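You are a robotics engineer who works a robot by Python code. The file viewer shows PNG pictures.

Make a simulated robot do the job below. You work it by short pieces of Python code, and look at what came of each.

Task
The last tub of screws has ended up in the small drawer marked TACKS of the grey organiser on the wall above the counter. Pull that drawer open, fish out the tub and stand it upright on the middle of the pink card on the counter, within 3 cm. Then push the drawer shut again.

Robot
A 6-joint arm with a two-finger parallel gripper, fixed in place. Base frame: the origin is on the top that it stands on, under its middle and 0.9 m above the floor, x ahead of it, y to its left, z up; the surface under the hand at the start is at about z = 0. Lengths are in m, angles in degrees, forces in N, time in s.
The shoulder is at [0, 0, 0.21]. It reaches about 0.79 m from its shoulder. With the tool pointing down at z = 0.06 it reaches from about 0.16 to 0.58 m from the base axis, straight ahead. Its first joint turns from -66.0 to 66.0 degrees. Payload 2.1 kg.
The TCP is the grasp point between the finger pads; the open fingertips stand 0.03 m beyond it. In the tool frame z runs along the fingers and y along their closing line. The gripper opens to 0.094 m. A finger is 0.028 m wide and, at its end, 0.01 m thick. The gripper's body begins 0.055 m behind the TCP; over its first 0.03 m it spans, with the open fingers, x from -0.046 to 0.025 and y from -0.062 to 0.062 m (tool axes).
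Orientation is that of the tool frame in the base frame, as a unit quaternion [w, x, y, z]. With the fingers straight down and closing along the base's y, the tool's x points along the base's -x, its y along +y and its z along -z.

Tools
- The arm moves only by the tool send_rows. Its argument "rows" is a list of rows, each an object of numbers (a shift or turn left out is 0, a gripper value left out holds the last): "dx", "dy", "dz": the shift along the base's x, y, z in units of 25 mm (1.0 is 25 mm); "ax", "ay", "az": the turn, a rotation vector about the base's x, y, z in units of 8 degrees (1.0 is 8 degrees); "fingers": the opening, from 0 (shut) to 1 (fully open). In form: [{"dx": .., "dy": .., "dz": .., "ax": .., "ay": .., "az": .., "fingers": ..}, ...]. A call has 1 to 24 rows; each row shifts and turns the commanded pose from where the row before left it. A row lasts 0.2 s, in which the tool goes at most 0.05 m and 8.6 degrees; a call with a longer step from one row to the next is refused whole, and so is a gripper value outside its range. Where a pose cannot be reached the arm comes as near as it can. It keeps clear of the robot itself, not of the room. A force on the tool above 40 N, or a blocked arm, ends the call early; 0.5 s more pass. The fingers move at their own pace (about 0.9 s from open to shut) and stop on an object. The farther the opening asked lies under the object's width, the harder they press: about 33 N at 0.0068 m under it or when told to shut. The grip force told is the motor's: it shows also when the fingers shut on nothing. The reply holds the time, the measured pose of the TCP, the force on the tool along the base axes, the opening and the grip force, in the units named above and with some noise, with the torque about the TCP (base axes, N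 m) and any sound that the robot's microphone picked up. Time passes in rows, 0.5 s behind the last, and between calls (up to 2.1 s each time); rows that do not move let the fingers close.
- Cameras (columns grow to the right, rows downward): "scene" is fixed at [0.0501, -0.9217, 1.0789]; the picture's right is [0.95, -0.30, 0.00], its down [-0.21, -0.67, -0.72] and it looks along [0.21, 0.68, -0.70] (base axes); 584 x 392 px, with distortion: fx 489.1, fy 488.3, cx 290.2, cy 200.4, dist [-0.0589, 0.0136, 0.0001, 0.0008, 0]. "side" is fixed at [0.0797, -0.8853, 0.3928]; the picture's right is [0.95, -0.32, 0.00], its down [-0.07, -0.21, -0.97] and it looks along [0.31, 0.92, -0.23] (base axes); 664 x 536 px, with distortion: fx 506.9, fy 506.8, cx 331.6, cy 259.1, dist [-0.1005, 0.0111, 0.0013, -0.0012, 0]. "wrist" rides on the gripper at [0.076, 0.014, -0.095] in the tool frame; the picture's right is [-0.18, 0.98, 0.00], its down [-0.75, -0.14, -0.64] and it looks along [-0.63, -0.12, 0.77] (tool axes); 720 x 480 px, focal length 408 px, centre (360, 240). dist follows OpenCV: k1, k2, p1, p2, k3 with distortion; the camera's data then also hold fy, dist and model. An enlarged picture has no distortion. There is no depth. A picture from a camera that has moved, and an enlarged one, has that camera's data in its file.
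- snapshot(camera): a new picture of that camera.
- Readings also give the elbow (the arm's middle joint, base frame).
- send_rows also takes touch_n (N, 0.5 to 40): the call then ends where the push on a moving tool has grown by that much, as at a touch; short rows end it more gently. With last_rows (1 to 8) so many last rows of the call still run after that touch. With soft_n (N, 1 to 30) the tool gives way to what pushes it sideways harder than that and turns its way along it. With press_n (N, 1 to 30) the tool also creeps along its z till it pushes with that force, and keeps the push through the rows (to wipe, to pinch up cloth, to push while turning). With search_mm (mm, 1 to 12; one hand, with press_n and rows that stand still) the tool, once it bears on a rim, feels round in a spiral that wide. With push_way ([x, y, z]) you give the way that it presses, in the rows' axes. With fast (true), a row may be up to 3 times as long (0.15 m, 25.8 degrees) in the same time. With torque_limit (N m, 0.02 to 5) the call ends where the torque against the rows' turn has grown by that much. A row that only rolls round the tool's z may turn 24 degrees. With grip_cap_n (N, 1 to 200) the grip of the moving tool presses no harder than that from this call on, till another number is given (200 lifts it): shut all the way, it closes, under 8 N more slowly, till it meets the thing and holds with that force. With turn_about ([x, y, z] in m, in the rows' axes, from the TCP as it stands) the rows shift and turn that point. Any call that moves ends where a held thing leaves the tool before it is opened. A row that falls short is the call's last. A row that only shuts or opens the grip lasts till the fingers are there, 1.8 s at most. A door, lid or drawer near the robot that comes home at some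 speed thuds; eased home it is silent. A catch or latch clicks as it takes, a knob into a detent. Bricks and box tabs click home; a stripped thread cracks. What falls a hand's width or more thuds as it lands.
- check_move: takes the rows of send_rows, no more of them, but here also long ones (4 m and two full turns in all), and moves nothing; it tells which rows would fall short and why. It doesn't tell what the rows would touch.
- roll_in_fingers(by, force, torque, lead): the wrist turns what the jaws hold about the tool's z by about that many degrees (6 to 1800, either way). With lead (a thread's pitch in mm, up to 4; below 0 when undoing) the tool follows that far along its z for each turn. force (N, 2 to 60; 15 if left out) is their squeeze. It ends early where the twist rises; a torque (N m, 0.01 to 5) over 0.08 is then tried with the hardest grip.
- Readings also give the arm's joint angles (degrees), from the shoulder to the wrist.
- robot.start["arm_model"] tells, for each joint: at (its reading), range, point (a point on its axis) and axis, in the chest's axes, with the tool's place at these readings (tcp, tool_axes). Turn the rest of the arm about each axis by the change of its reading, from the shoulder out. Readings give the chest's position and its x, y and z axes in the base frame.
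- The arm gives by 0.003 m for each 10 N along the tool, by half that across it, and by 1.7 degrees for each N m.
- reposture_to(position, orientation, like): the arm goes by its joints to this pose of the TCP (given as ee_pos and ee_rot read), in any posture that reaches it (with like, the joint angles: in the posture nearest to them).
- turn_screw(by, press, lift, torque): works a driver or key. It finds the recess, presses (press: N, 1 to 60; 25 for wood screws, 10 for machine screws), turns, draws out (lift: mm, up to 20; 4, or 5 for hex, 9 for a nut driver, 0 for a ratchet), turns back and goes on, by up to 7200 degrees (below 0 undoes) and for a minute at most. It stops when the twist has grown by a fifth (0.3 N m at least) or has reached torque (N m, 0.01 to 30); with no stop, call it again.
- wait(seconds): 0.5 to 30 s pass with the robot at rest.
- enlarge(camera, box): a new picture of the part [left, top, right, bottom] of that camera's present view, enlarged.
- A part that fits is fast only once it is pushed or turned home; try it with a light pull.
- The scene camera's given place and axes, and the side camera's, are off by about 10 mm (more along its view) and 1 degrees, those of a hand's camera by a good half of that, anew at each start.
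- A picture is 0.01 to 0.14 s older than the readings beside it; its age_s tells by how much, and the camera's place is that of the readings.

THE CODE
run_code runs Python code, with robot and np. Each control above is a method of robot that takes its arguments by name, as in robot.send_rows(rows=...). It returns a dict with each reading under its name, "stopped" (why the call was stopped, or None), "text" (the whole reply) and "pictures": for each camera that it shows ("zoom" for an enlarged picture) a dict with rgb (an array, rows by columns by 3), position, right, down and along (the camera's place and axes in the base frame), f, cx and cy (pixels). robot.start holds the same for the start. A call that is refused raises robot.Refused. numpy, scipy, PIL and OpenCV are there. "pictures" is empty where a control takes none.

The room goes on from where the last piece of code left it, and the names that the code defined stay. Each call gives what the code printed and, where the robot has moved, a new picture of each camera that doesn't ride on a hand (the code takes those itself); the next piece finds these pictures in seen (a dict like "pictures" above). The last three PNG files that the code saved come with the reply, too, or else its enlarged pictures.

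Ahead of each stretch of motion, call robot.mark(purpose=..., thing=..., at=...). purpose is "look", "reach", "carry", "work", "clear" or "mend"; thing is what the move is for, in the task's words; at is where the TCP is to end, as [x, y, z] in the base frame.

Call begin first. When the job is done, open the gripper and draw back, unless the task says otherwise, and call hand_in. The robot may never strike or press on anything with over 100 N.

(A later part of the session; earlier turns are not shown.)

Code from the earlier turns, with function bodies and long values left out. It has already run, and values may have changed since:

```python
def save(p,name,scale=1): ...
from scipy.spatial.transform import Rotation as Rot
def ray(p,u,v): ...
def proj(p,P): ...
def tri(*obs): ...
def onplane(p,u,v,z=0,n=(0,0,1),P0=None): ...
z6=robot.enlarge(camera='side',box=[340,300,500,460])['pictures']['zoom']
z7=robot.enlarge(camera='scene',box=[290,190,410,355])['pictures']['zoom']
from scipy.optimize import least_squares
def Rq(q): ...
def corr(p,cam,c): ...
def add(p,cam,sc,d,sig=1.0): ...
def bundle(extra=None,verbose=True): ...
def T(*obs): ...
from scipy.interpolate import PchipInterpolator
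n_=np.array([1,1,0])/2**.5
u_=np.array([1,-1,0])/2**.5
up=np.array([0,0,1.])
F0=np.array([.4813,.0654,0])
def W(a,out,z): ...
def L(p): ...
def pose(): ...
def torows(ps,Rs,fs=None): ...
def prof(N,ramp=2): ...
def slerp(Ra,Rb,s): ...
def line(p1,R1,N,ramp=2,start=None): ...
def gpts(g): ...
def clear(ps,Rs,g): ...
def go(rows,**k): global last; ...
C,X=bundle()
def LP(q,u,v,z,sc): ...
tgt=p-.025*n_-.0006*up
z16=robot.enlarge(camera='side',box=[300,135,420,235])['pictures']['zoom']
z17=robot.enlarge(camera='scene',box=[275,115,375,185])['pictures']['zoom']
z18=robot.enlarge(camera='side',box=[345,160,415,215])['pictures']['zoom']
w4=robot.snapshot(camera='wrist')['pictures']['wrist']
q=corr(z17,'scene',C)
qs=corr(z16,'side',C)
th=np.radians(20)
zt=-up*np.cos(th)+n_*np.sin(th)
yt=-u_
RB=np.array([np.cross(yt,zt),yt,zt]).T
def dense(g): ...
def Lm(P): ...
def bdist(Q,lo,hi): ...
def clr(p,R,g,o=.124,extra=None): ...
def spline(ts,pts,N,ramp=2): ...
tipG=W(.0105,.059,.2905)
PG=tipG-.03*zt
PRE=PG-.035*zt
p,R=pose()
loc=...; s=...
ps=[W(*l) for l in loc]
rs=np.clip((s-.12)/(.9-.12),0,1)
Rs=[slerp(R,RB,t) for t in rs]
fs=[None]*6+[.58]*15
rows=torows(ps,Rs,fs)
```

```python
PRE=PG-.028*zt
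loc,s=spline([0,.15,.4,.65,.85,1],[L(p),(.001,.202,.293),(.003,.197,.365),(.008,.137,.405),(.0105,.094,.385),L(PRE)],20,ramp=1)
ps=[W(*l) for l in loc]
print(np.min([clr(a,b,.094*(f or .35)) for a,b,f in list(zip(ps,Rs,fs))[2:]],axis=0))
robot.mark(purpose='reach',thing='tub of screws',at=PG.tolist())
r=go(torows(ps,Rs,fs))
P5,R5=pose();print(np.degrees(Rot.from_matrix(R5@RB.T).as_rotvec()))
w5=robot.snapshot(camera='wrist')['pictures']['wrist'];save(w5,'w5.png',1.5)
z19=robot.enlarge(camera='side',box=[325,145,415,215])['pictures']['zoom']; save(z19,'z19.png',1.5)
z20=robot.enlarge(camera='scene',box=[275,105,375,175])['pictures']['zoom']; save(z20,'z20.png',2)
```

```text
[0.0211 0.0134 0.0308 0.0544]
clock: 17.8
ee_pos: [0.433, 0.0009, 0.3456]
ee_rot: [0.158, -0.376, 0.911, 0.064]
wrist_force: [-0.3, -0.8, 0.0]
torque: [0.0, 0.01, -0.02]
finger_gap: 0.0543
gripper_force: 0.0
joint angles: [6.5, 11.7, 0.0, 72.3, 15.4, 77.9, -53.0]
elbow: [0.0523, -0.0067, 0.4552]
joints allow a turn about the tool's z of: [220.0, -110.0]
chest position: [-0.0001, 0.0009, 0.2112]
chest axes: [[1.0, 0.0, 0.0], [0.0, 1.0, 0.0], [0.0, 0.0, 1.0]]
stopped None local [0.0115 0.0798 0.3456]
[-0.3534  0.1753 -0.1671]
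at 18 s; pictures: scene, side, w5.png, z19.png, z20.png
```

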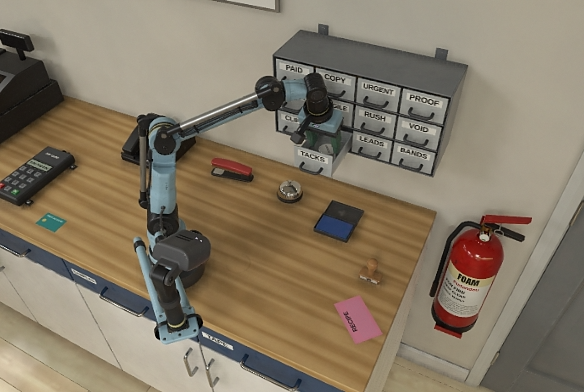

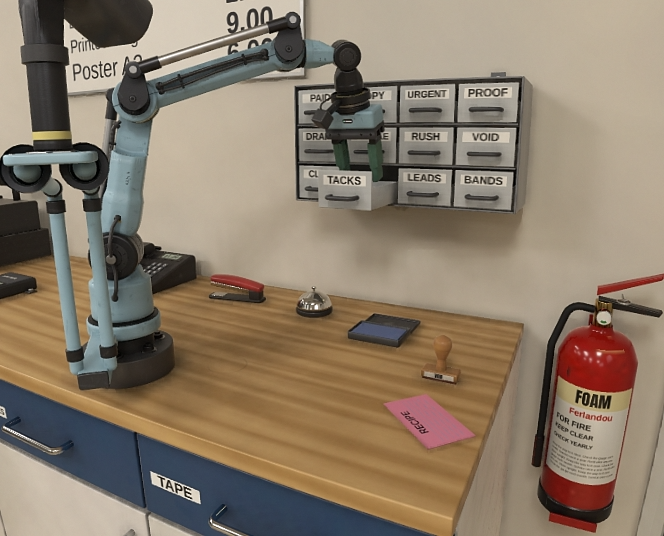

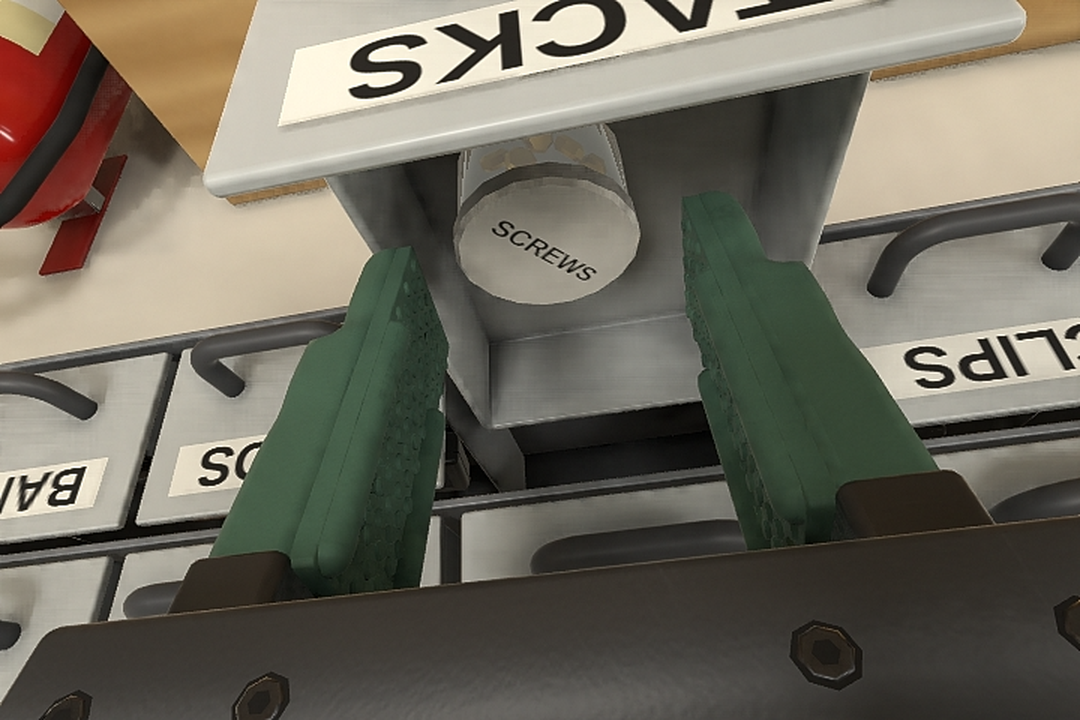

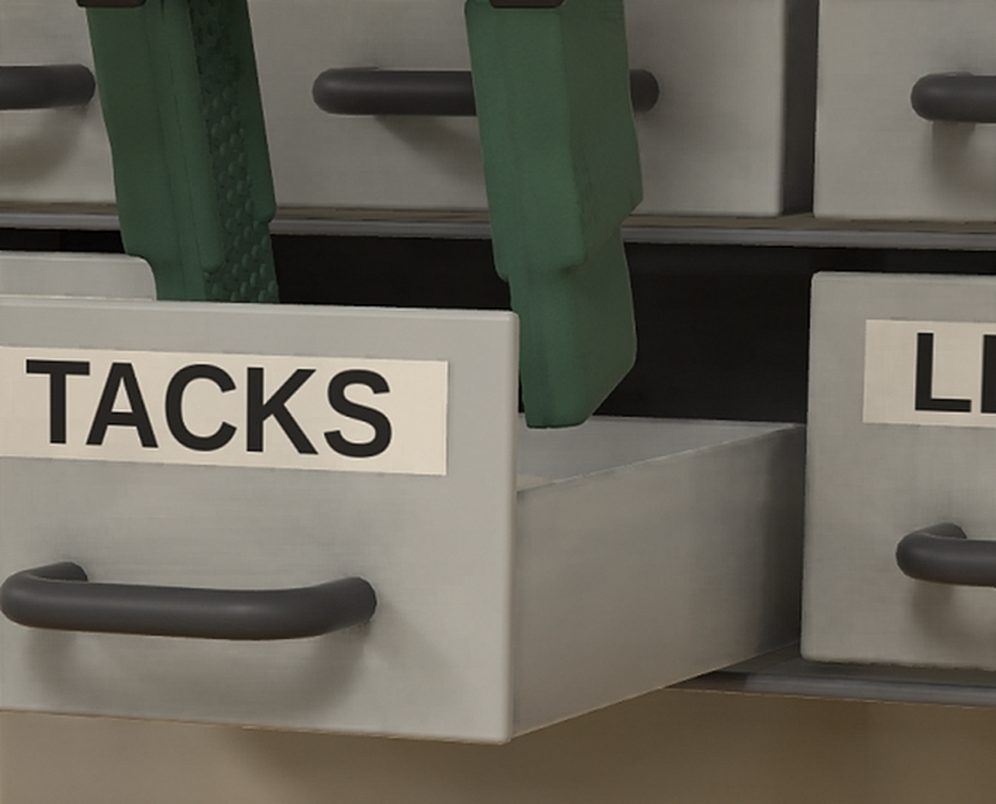

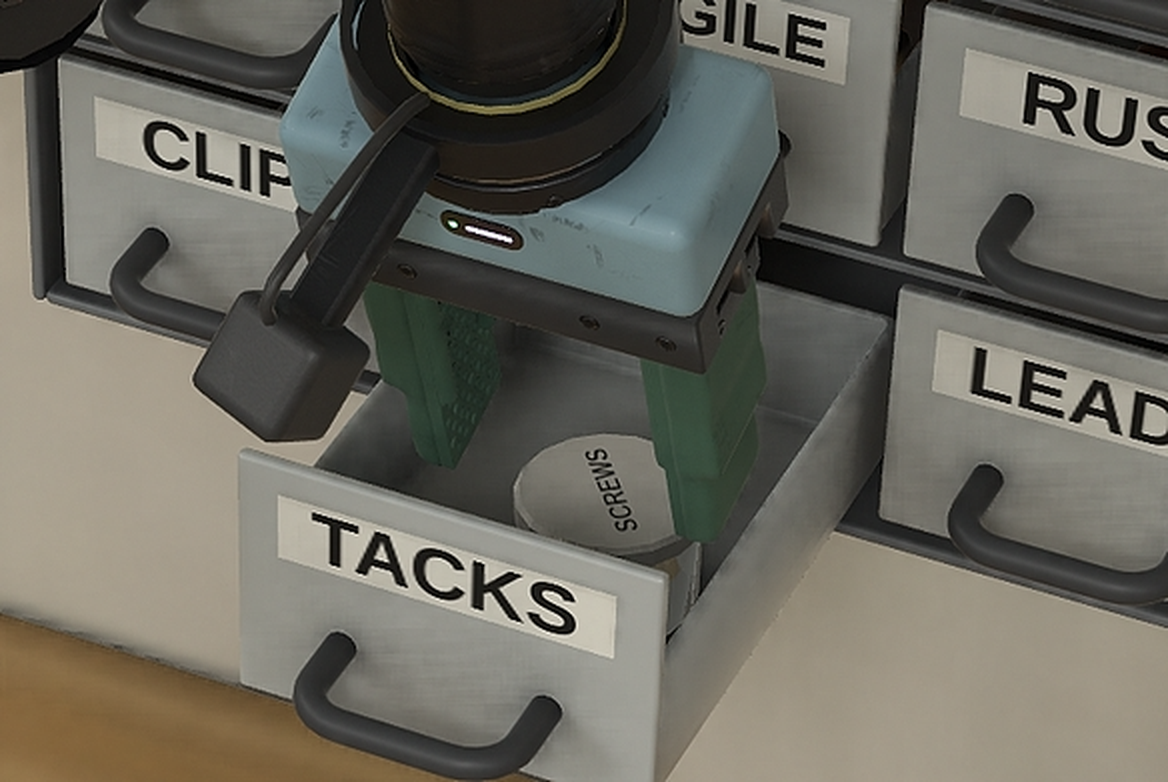

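```python
qw=corr(w5,'wrist',C)
for z in(.299,.301,.303):
    pts=np.array([LP(qw,u,v,z,1.5)[:2] for u,v in[(457,250),(468,278),(500,298),(545,305),(590,295),(622,274),(639,243),(634,212),(610,187),(570,177),(520,183),(478,205),(461,228)]])
    print(z,least_squares(lambda x:np.linalg.norm(pts-x[:2],axis=1)-x[2],[0,.05,.02]).x)
print('right wall outer',LP(qw,327,179,.3063,1.5),LP(qw,372,251,.3063,1.5),LP(qw,484,427,.3063,1.5))
print('left wall outer',LP(qw,871,72,.3063,1.5),LP(qw,812,262,.3063,1.5))
print('rf inner tip',L(T((w5,'wrist',1.5,412,247),(z19,'side',1.5,526,426),(z20,'scene',2,678,537))[0]))
print('rf outer tip',L(T((w5,'wrist',1.5,370,256),(z19,'side',1.5,586,422),(z20,'scene',2,715,541))[0]))
print('lf inner tip',L(T((w5,'wrist',1.5,683,197),(z20,'scene',2,453,468))[0]))
print('model',L(P5+R5@np.array([.0125,-.02715,.03])),L(P5+R5@np.array([.0125,.02715,.03])))
print('step',L(T((w5,'wrist',1.5,309,343),(z19,'side',1.5,584,263),(z20,'scene',2,722,478))[0]))
z21=robot.enlarge(camera='wrist',box=[190,70,490,290])['pictures']['zoom']; save(z21,'z21.png',1.5)
```

```text
0.299 [0.0121 0.0572 0.023 ]
0.301 [0.0119 0.0595 0.0225]
0.303 [0.0117 0.0618 0.0221]
right wall outer [0.0499 0.0969 0.3063] [0.0501 0.0753 0.3063] [ 0.0503 -0.0225  0.3063]
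left wall outer [-0.0516  0.0964  0.3063] [-0.0515  0.0437  0.3063]
rf inner tip [0.0386 0.0817 0.3131]
rf outer tip [0.0481 0.081  0.3139]
lf inner tip [-0.0179  0.081   0.3128]
model [0.0387 0.0815 0.3132] [-0.0156  0.0814  0.3131]
step [0.0522 0.0915 0.3409]
at 18 s; pictures: z21.png
```

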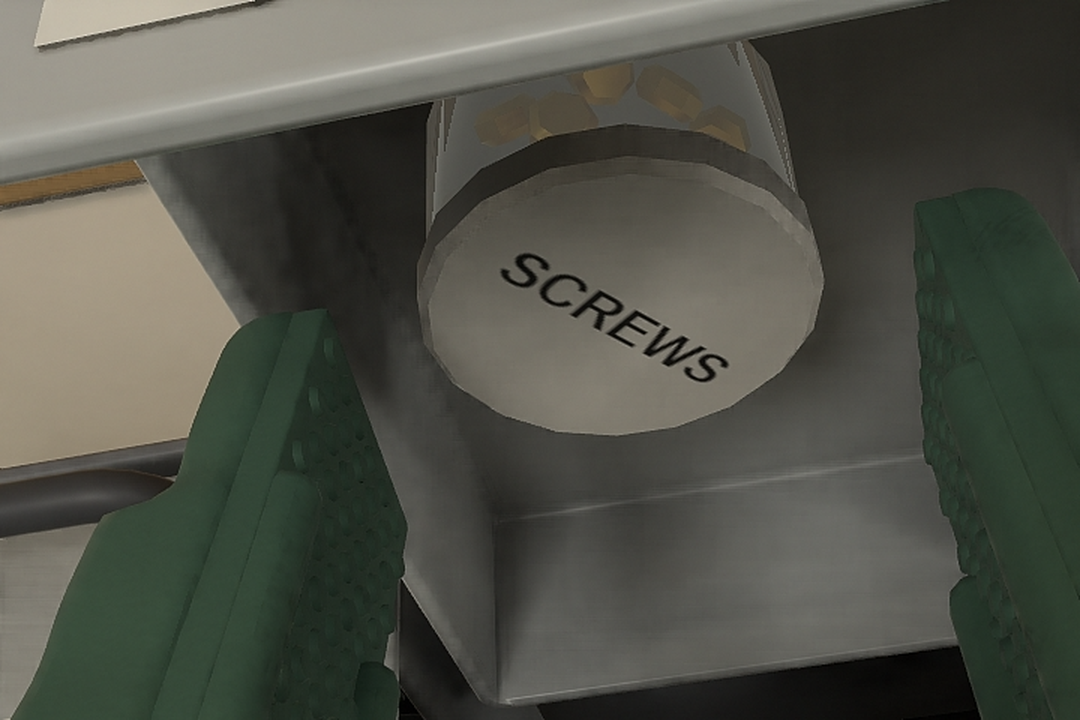

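```python
p,R=pose();l=L(p)
loc=[l,l+[-.001,-.001,-.002],l+[-.0016,-.002,-.005]]+[l+[-.0016,-.002-.009*t,-.005-.025*t] for t in np.linspace(0,1,7)[1:]]
ps=[W(*x) for x in loc]
r=go(torows(ps,[R]*len(ps))+[{},{}],touch_n=4)
w6=robot.snapshot(camera='wrist')['pictures']['wrist'];save(w6,'w6.png',1.5)
z22=robot.enlarge(camera='side',box=[325,145,415,215])['pictures']['zoom']; save(z22,'z22.png',1.5)
z23=robot.enlarge(camera='scene',box=[275,105,375,175])['pictures']['zoom']; save(z23,'z23.png',2)
```

```text
clock: 20.0
ee_pos: [0.4396, 0.0105, 0.3175]
ee_rot: [0.156, -0.376, 0.911, 0.064]
wrist_force: [0.1, 0.0, -0.1]
mean force: [0.09, 0.08, -0.53]
torque: [-0.02, 0.01, 0.02]
finger_gap: 0.0543
gripper_force: 0.0
joint angles: [5.0, 11.3, 0.0, 79.3, 15.1, 77.5, -51.5]
elbow: [0.0477, -0.0034, 0.4515]
joints allow a turn about the tool's z of: [220.0, -120.0]
chest position: [-0.0001, 0.0009, 0.2112]
chest axes: [[1.0, 0.0, 0.0], [0.0, 1.0, 0.0], [0.0, 0.0, 1.0]]
stopped None local [0.0093 0.0683 0.3175]
at 20 s; pictures: scene, side, w6.png, z22.png, z23.png
```

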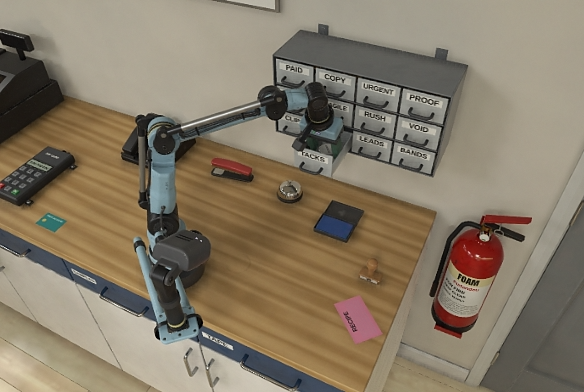

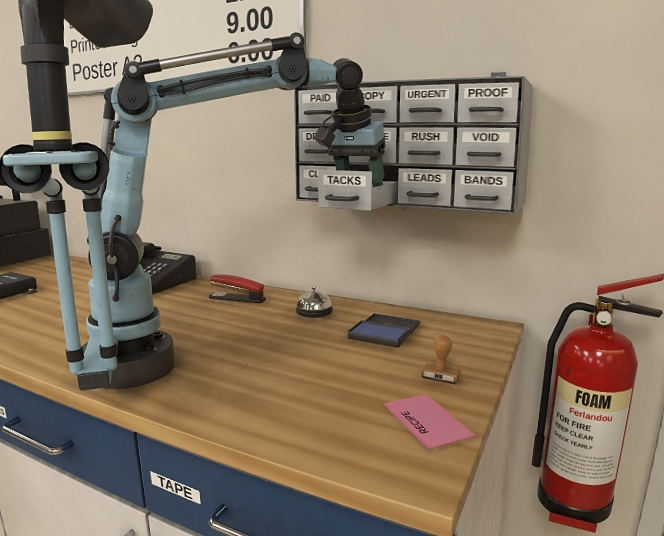

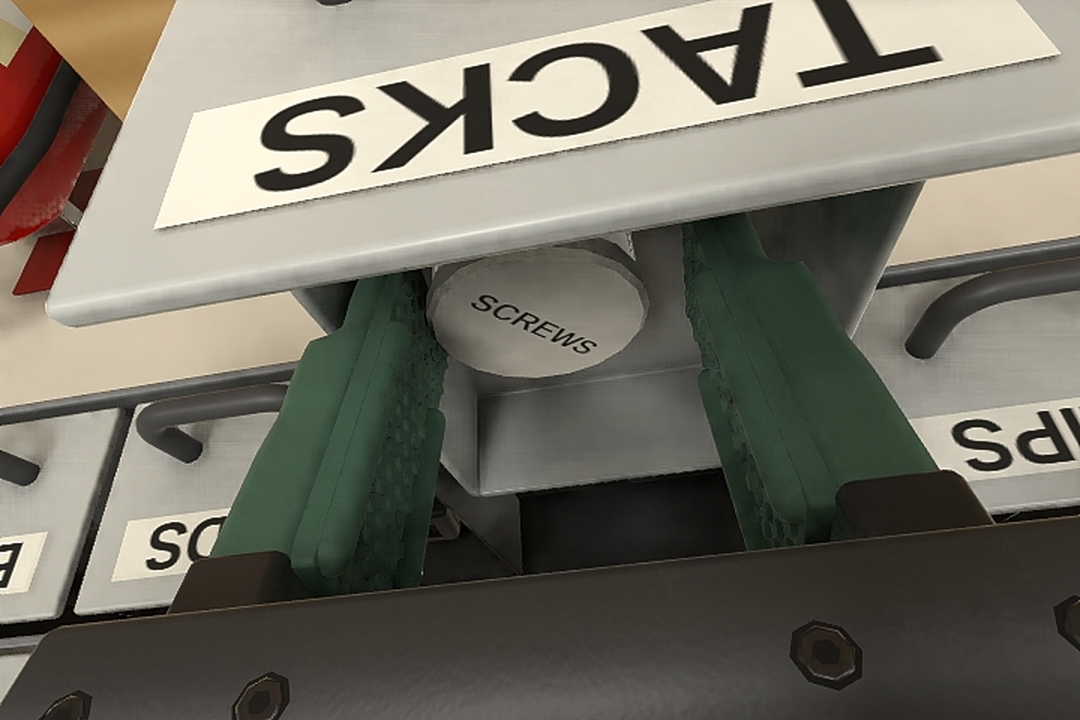

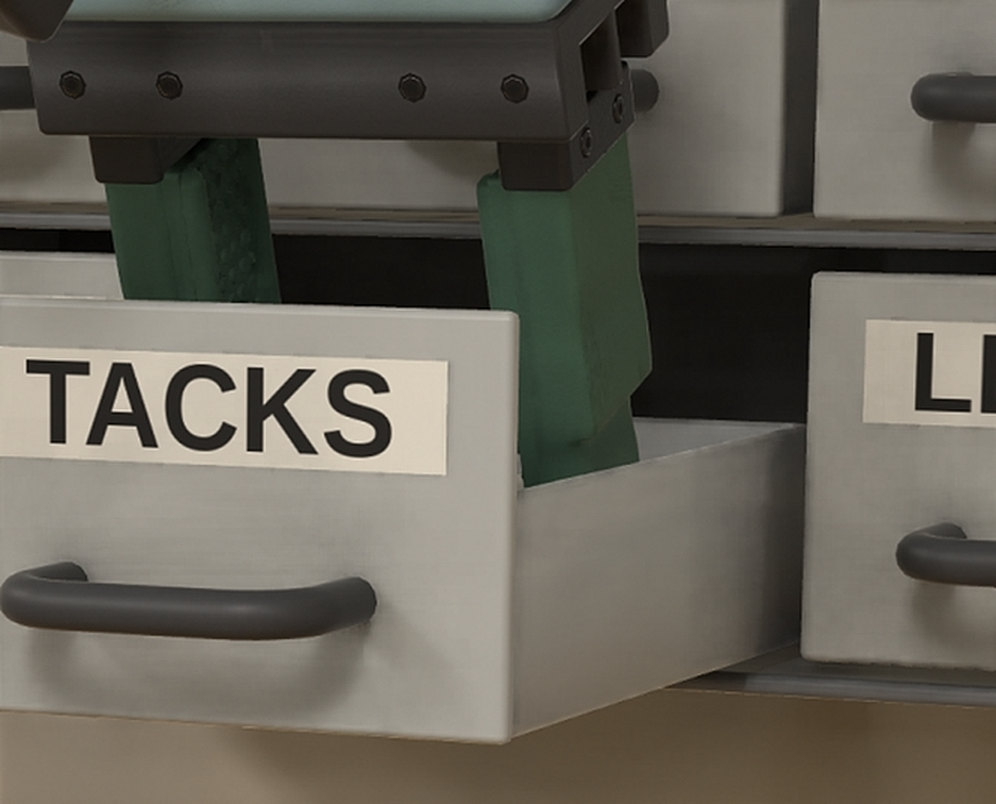

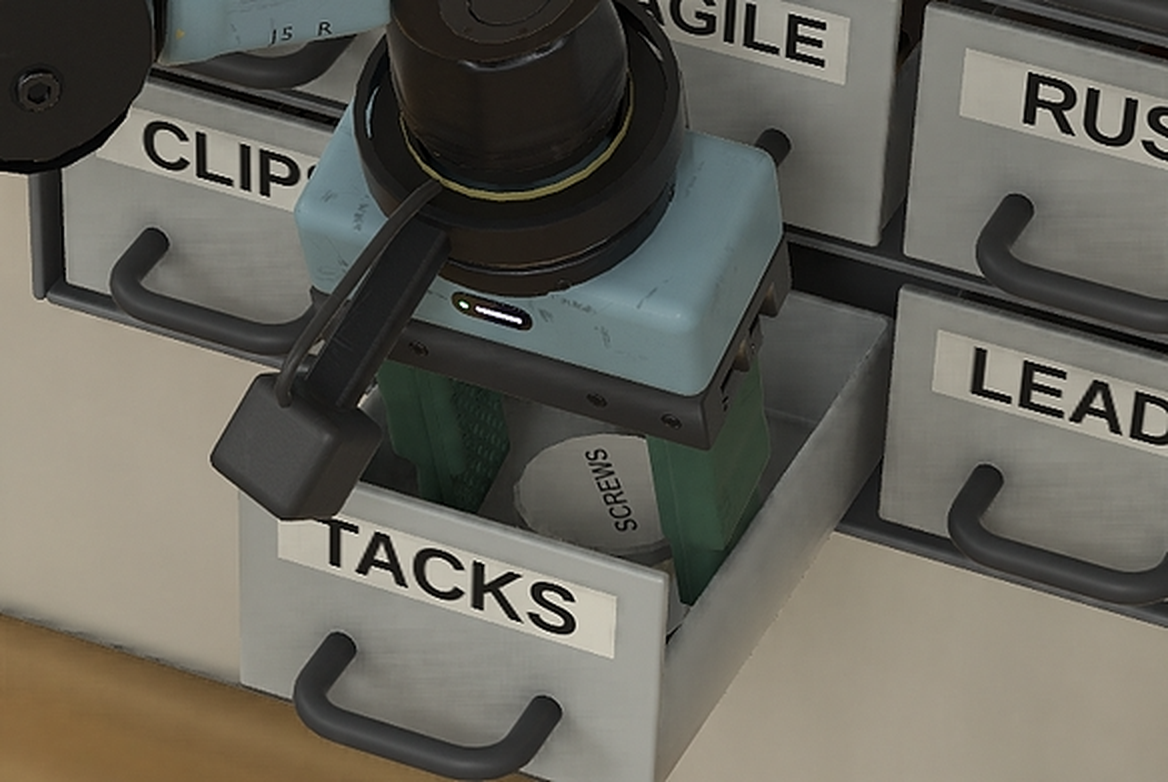

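```python
r=go([{'dz':-.003/.025},{'fingers':0},{},{}],grip_cap_n=20)
PT,RT=pose()
w7=robot.snapshot(camera='wrist')['pictures']['wrist'];save(w7,'w7.png',1.5)
card=np.mean([X['k'+k] for k in 'ABCD'],axis=0);print('card',card)
print('stamp top',T((z6,'side',1.5,602,173),(z7,'scene',2,689,327)))
```

```text
clock: 21.7
ee_pos: [0.4395, 0.0112, 0.3138]
ee_rot: [0.158, -0.375, 0.911, 0.064]
wrist_force: [-0.8, -0.1, -0.1]
mean force: [-0.16, -0.1, 0.2]
torque: [-0.01, 0.01, 0.06]
finger_gap: 0.0444
gripper_force: 18.6
joint angles: [5.1, 11.3, 0.0, 79.9, 15.1, 77.5, -51.5]
elbow: [0.0477, -0.0034, 0.4515]
joints allow a turn about the tool's z of: [220.0, -120.0]
chest position: [-0.0001, 0.0009, 0.2112]
chest axes: [[1.0, 0.0, 0.0], [0.0, 1.0, 0.0], [0.0, 0.0, 1.0]]
stopped None local [0.0088 0.0679 0.3138]
card [ 0.4154 -0.3146  0.0013]
stamp top (array([ 0.5021, -0.2021,  0.076 ]), [0.0006, 0.0006])
at 22 s; pictures: scene, side, w7.png
```

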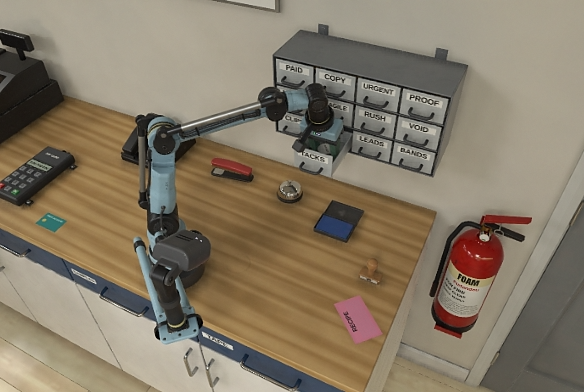

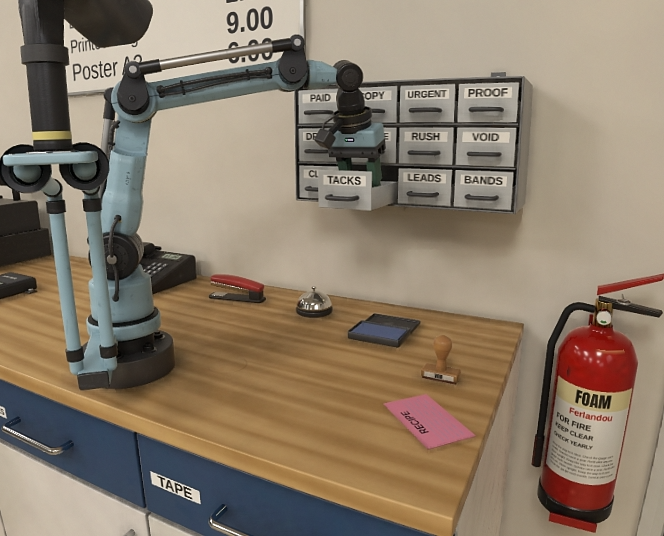

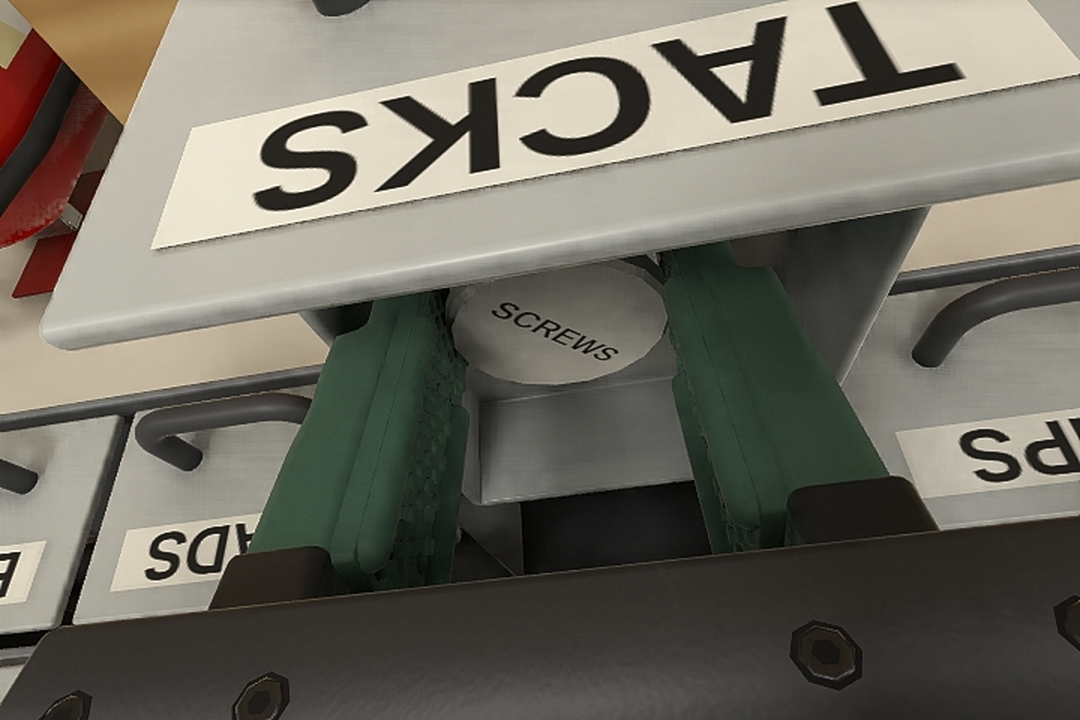

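```python
p,R=pose();l=L(p)
PC=card-.008*n_;PC[2]=.001+.045
lc=L(PC)
way=[l,l+[0,.005,.025],l+[.006,.014,.062],(.07,.092,.388),(.16,.15,.36),(.21,.27,.2),lc+[0,-.003,.065],lc+[0,0,.022]]
loc,s=spline([0,.1,.22,.36,.52,.72,.89,1],way,24,ramp=1)
ps=[W(*x) for x in loc]
tubP=np.array([(W(l[0]+.0235*np.cos(t),.06+.0235*np.sin(t),z)-p)@R for t in np.linspace(0,6.28,24) for z in(.268,.285,.301)])
for a in ps: print(L(a),clr(a,R,.045),clr(a,R,0,extra=tubP),round(bdist(Lm(a+tubP@R.T),(.048,0,.266),(.051,.12,.3065)),4))
rows=torows(ps,[R]*len(ps))
ck=robot.check_move(rows=rows)['text'];print(ck,max(np.linalg.norm(np.diff(ps,axis=0),axis=1)))
ok=min(min(clr(a,R,.045).min(),clr(a,R,0,extra=tubP).min(),bdist(Lm(a+tubP@R.T),(.048,0,.266),(.051,.12,.3065))) for a in ps)
if ok>.01 and 'every row is in reach' in ck and max(np.linalg.norm(np.diff(ps,axis=0),axis=1))<.05:
    robot.mark(purpose='carry',thing='tub of screws to the middle of the pink card',at=PC.tolist())
    r=go(rows)
    w8=robot.snapshot(camera='wrist')['pictures']['wrist'];save(w8,'w8.png',1.5)
    z24=robot.enlarge(camera='side',box=[360,340,500,460])['pictures']['zoom']; save(z24,'z24.png',1.5)
    z25=robot.enlarge(camera='scene',box=[300,265,420,355])['pictures']['zoom']; save(z25,'z25.png',1.5)
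```

```text
[0.0088 0.0679 0.3138] [0.0231 0.0455 0.0159 0.0427] [0.0356 0.0406 0.0609 0.0366] 0.0157
[0.0088 0.0688 0.3188] [0.0274 0.0463 0.0199 0.0436] [0.0347 0.0397 0.056  0.0375] 0.0157
[0.0088 0.0709 0.3295] [0.029  0.0479 0.0291 0.0458] [0.0325 0.0375 0.0458 0.0396] 0.0157
[0.0088 0.0734 0.3413] [0.0306 0.0495 0.0275 0.0483] [0.03   0.035  0.0351 0.0421] 0.0157
[0.0101 0.0766 0.3565] [0.0328 0.0532 0.0256 0.0514] [0.0269 0.036  0.0234 0.0452] 0.015
[0.0128 0.08   0.3708] [0.0343 0.06   0.0249 0.0549] [0.0234 0.0421 0.019  0.0487] 0.0219
[0.0178 0.0832 0.3784] [0.0339 0.0638 0.028  0.058 ] [0.0203 0.0461 0.0219 0.0519] 0.0269
[0.0325 0.0857 0.3836] [0.0335 0.0667 0.0306 0.0606] [0.0178 0.0493 0.0244 0.0544] 0.0313
[0.0534 0.0887 0.3871] [0.0328 0.0682 0.0339 0.0635] [0.0157 0.0537 0.0275 0.0573] 0.0348
[0.0746 0.0934 0.3879] [0.0295 0.0678 0.0387 0.0682] [0.0175 0.0593 0.0321 0.062 ] 0.0356
[0.0999 0.1044 0.3841] [0.0239 0.0698 0.0494 0.0793] [0.0286 0.0673 0.0431 0.0731] 0.0409
[0.1276 0.1213 0.3762] [0.0428 0.0809 0.0662 0.0962] [0.0514 0.0822 0.06   0.09  ] 0.0585
[0.1518 0.1409 0.3655] [0.0665 0.0963 0.086  0.1158] [0.0757 0.1008 0.0801 0.1096] 0.0792
[0.1681 0.1618 0.3503] [0.0808 0.1077 0.1088 0.1367] [0.0956 0.1143 0.1033 0.1305] 0.0986
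[0.1818 0.1888 0.3193] [0.0926 0.1164 0.1344 0.1636] [0.1173 0.1297 0.1388 0.1574] 0.1208
[0.1937 0.2185 0.2785] [0.1054 0.1198 0.1642 0.1934] [0.142  0.15   0.1841 0.1872] 0.1457
[0.2032 0.2468 0.2365] [0.1315 0.1296 0.2002 0.2216] [0.1709 0.179  0.2311 0.2185] 0.1748
[0.2097 0.269  0.2017] [0.1527 0.148  0.2326 0.2438] [0.2002 0.2081 0.27   0.248 ] 0.204
[0.2143 0.2862 0.1755] [0.1709 0.167  0.2576 0.2617] [0.225  0.2323 0.3002 0.2729] 0.2288
[0.2183 0.3023 0.1519] [0.1906 0.1862 0.2807 0.2802] [0.2489 0.2557 0.3279 0.2967] 0.2526
[0.2211 0.3146 0.1303] [0.2079 0.2023 0.2997 0.2961] [0.2695 0.2761 0.3516 0.3171] 0.2731
[0.2221 0.3204 0.1104] [0.219  0.2124 0.313  0.3066] [0.285  0.292  0.3698 0.3316] 0.2885
[0.2221 0.3222 0.0921] [0.2258 0.2191 0.3227 0.3137] [0.2972 0.3049 0.3843 0.3424] 0.3005
[0.2221 0.3232 0.0756] [0.2315 0.2259 0.3316 0.3201] [0.3084 0.3167 0.3973 0.3523] 0.3117
[0.2221 0.3234 0.068 ] [0.2341 0.2291 0.3357 0.3229] [0.3135 0.3221 0.4031 0.3567] 0.3167
would fall short: row 11, 12, 13 (row 11: the arm can't take that pose from this posture; short by 0.023 m and 0.0 degrees; another posture of the arm reaches the last pose) 0.05188048209562168
at 22 s; pictures: scene, side
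```

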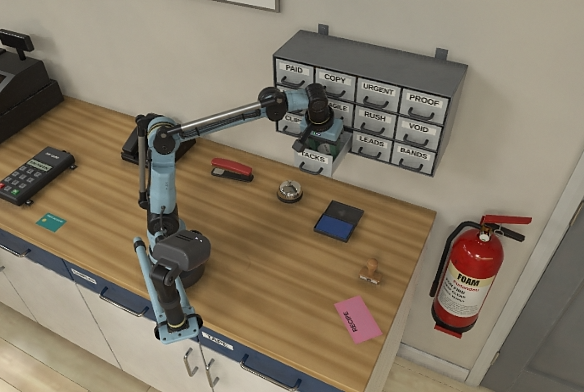

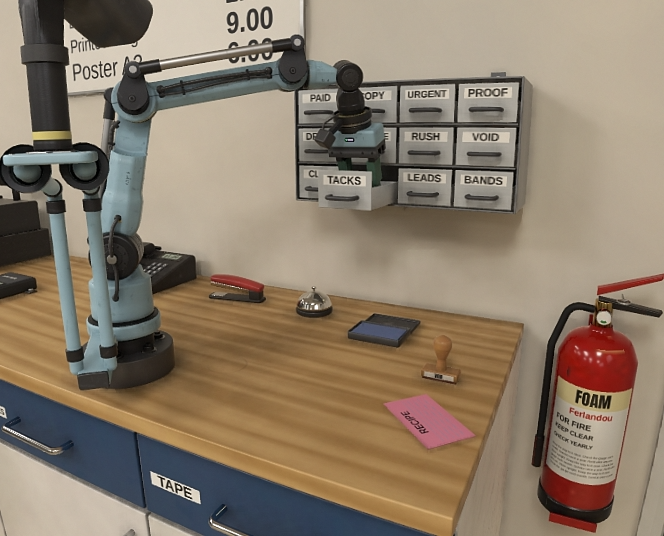

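```python
def reach(p,R):
    w=p-.196*R[:,2];return np.hypot(np.hypot(w[0],w[1])-.1,w[2]-.211)
way=[l,l+[0,.005,.025],l+[.003,.015,.064],(.04,.115,.399),(.105,.195,.37),(.19,.29,.215),lc+[-.002,-.002,.06],lc+[0,0,.022]]
loc,s=spline([0,.09,.2,.33,.5,.71,.89,1],way,24,ramp=1)
ps=[W(*x) for x in loc]
rows=torows(ps,[R]*len(ps))
ck=robot.check_move(rows=rows)['text'];st=max(np.linalg.norm(np.diff(ps,axis=0),axis=1))
ok=min(min(clr(a,R,.045).min(),clr(a,R,0,extra=tubP).min(),bdist(Lm(a+tubP@R.T),(.048,0,.266),(.051,.12,.3065))) for a in ps)
print(ck,st,ok,max(reach(a,R) for a in ps))
if ok>.012 and 'every row is in reach' in ck and st<.05:
    robot.mark(purpose='carry',thing='tub of screws to the middle of the pink card',at=PC.tolist())
    r=go(rows)
    w8=robot.snapshot(camera='wrist')['pictures']['wrist'];save(w8,'w8.png',1.5)
    z24=robot.enlarge(camera='side',box=[360,340,500,460])['pictures']['zoom']; save(z24,'z24.png',1.5)
    z25=robot.enlarge(camera='scene',box=[300,265,420,355])['pictures']['zoom']; save(z25,'z25.png',1.5)
```

```text
every row is in reach 0.047775044888615885 0.009197045954097295 0.47360094434229294
at 22 s; pictures: scene, side
```

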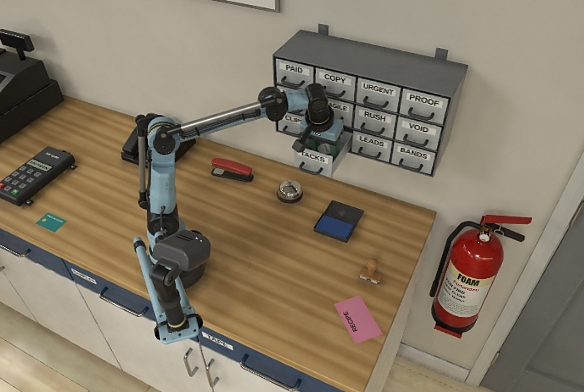

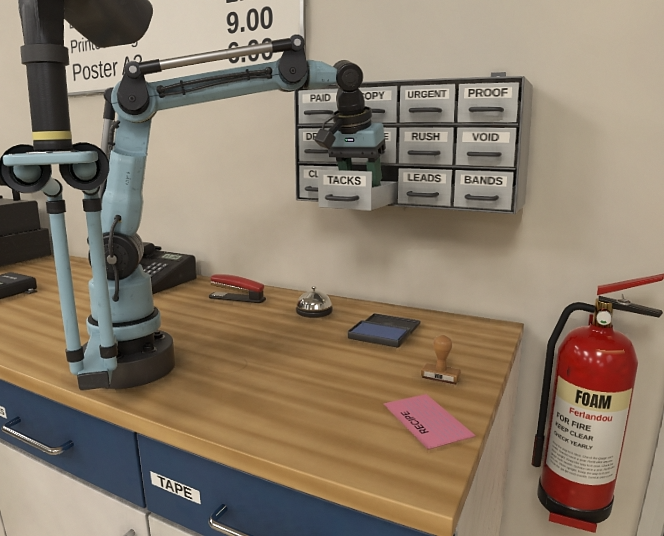

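```python
way=[l,l+[0,.005,.026],l+[.001,.016,.072],(.028,.118,.412),(.09,.2,.385),(.185,.292,.222),lc+[-.002,-.002,.06],lc+[0,0,.022]]
loc,s=spline([0,.09,.2,.33,.5,.71,.895,1],way,24,ramp=1)
ps=[W(*x) for x in loc]
rows=torows(ps,[R]*len(ps))
ck=robot.check_move(rows=rows)['text'];st=max(np.linalg.norm(np.diff(ps,axis=0),axis=1))
ok=min(min(clr(a,R,.045).min(),clr(a,R,0,extra=tubP).min(),bdist(Lm(a+tubP@R.T),(.048,0,.266),(.051,.12,.3065))) for a in ps)
print(ck,st,ok,max(reach(a,R) for a in ps))
if ok>.012 and 'every row is in reach' in ck and st<.05:
    robot.mark(purpose='carry',thing='tub of screws to the middle of the pink card',at=PC.tolist())
    r=go(rows)
    w8=robot.snapshot(camera='wrist')['pictures']['wrist'];save(w8,'w8.png',1.5)
    z24=robot.enlarge(camera='side',box=[360,340,500,460])['pictures']['zoom']; save(z24,'z24.png',1.5)
    z25=robot.enlarge(camera='scene',box=[300,265,420,355])['pictures']['zoom']; save(z25,'z25.png',1.5)
```

```text
every row is in reach 0.050433578495327404 0.01569899763367029 0.4765417403407697
at 22 s; pictures: scene, side
```

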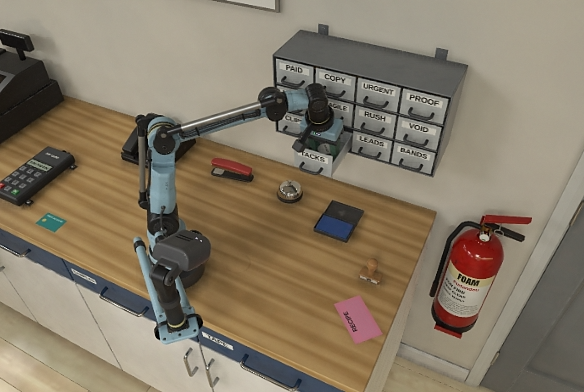

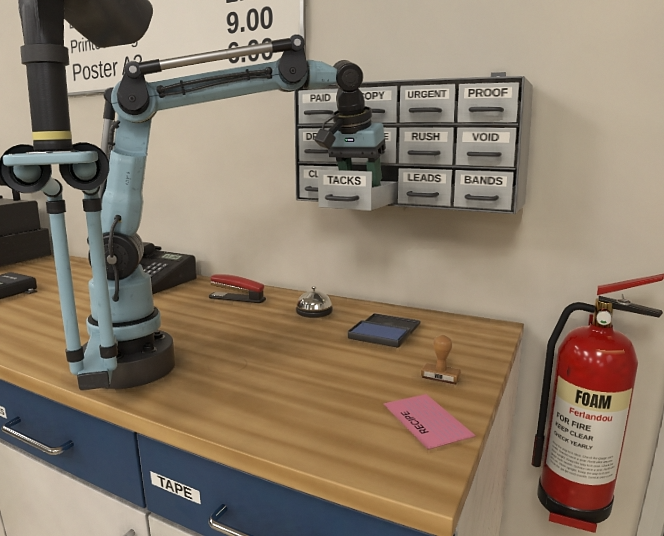

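```python
loc,s=spline([0,.085,.19,.315,.475,.70,.9,1],way,24,ramp=1)
ps=[W(*x) for x in loc]
rows=torows(ps,[R]*len(ps))
ck=robot.check_move(rows=rows)['text'];st=max(np.linalg.norm(np.diff(ps,axis=0),axis=1))
ok=min(min(clr(a,R,.045).min(),clr(a,R,0,extra=tubP).min(),bdist(Lm(a+tubP@R.T),(.048,0,.266),(.051,.12,.3065))) for a in ps)
print(ck,st,ok,max(reach(a,R) for a in ps))
if ok>.012 and 'every row is in reach' in ck and st<.05:
    robot.mark(purpose='carry',thing='tub of screws to the middle of the pink card',at=PC.tolist())
    r=go(rows)
    w8=robot.snapshot(camera='wrist')['pictures']['wrist'];save(w8,'w8.png',1.5)
    z24=robot.enlarge(camera='side',box=[360,340,500,460])['pictures']['zoom']; save(z24,'z24.png',1.5)
    z25=robot.enlarge(camera='scene',box=[300,265,420,355])['pictures']['zoom']; save(z25,'z25.png',1.5)
```

```text
every row is in reach 0.04648794834715101 0.015674277181673864 0.4763822715723629
clock: 26.9
ee_pos: [0.4095, -0.32, 0.0693]
ee_rot: [0.158, -0.375, 0.911, 0.064]
wrist_force: [0.0, 0.4, -0.8]
torque: [-0.02, 0.01, 0.02]
finger_gap: 0.0444
gripper_force: 18.9
joint angles: [45.3, 50.8, 0.0, 117.4, 19.6, 89.9, -90.1]
elbow: [0.1357, -0.139, 0.3689]
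joints allow a turn about the tool's z of: [260.0, -80.0]
chest position: [-0.0001, 0.0009, 0.2112]
chest axes: [[1.0, 0.0, 0.0], [0.0, 1.0, 0.0], [0.0, 0.0, 1.0]]
stopped None local [0.2217 0.3233 0.0693]
at 27 s; pictures: scene, side, w8.png, z24.png, z25.png
```

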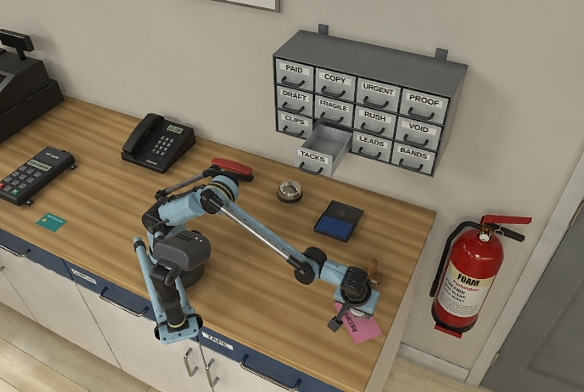

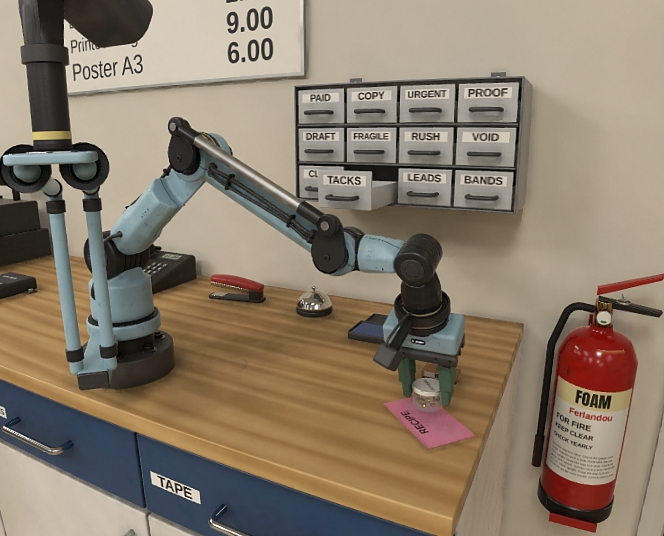

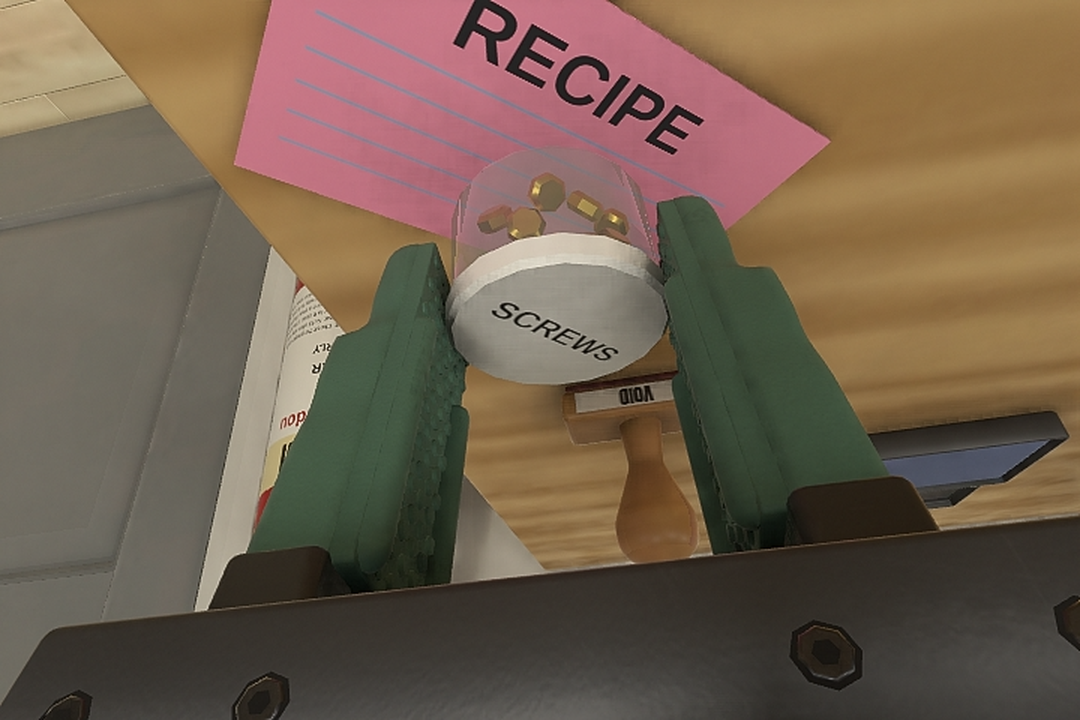

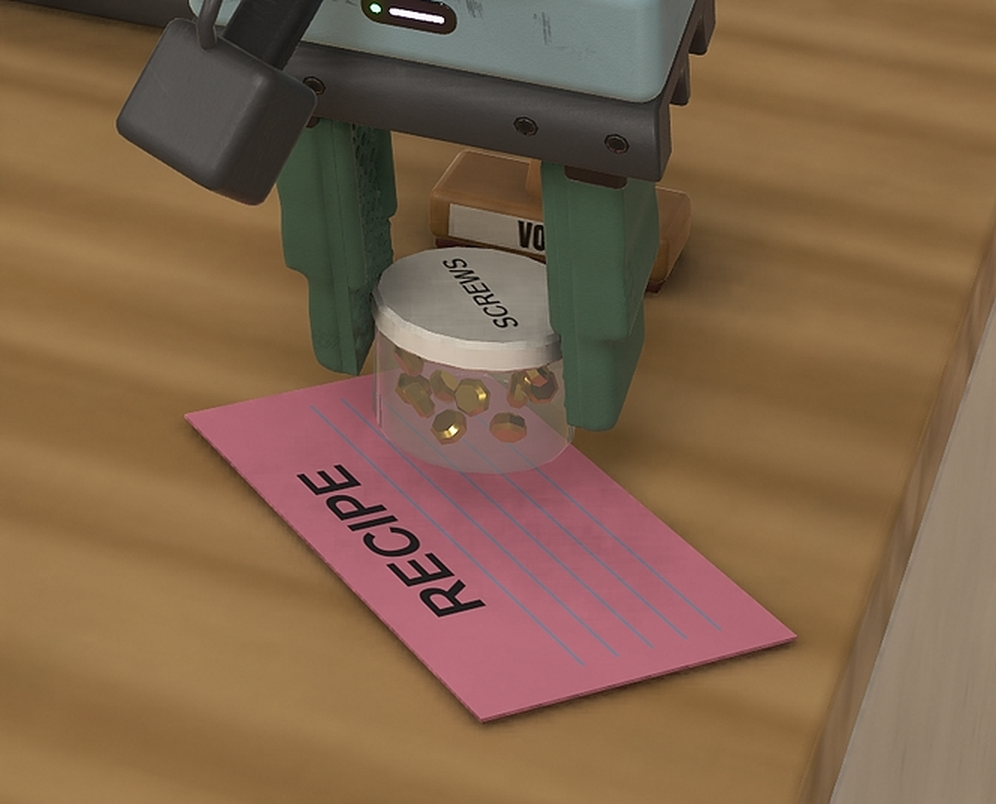

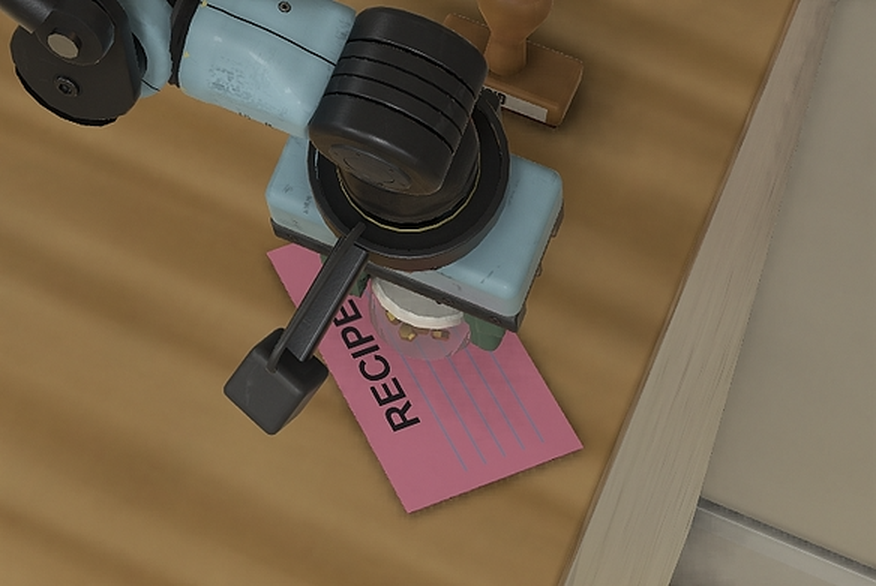

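```python
qw=corr(w8,'wrist',C)
a=onplane(qw,830/1.5,141/1.5,.001);b=onplane(qw,234/1.5,164/1.5,.001);print(a,b,(a+b)/2,card)
p,R=pose();print('tub',p+.008*n_)
if np.linalg.norm(((a+b)/2-p-.008*n_)[:2])<.008:
    r=go([{'dz':-.005/.025}]*3+[{'dz':-.003/.025}]*2+[{'dz':-.0015/.025}]*6,touch_n=3)
    z26=robot.enlarge(camera='side',box=[360,340,500,460])['pictures']['zoom']; save(z26,'z26.png',1.5)
```

```text
[ 0.3757 -0.2527  0.001 ] [ 0.458  -0.3758  0.001 ] [ 0.4169 -0.3142  0.001 ] [ 0.4154 -0.3146  0.0013]
tub [ 0.4152 -0.3143  0.0693]
clock: 29.0
ee_pos: [0.4103, -0.3191, 0.0457]
ee_rot: [0.158, -0.375, 0.911, 0.064]
wrist_force: [0.1, -1.3, -0.8]
torque: [-0.01, 0.03, 0.01]
finger_gap: 0.0444
gripper_force: 18.3
joint angles: [45.2, 53.6, 0.0, 120.8, 19.6, 89.9, -90.1]
elbow: [0.1395, -0.1415, 0.3569]
joints allow a turn about the tool's z of: [260.0, -80.0]
chest position: [-0.0001, 0.0009, 0.2112]
chest axes: [[1.0, 0.0, 0.0], [0.0, 1.0, 0.0], [0.0, 0.0, 1.0]]
stopped in row 8: the force on the tool changed by as much as was asked; the commanded pose now lies on the row's line, as far along as the tool got
stopped stopped in row 8: the force on the tool changed by as much as was asked; the commanded pose now lies on the row's line, as far along as the tool got local [0.2217 0.3221 0.0457]
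at 29 s; pictures: scene, side, z26.png
```

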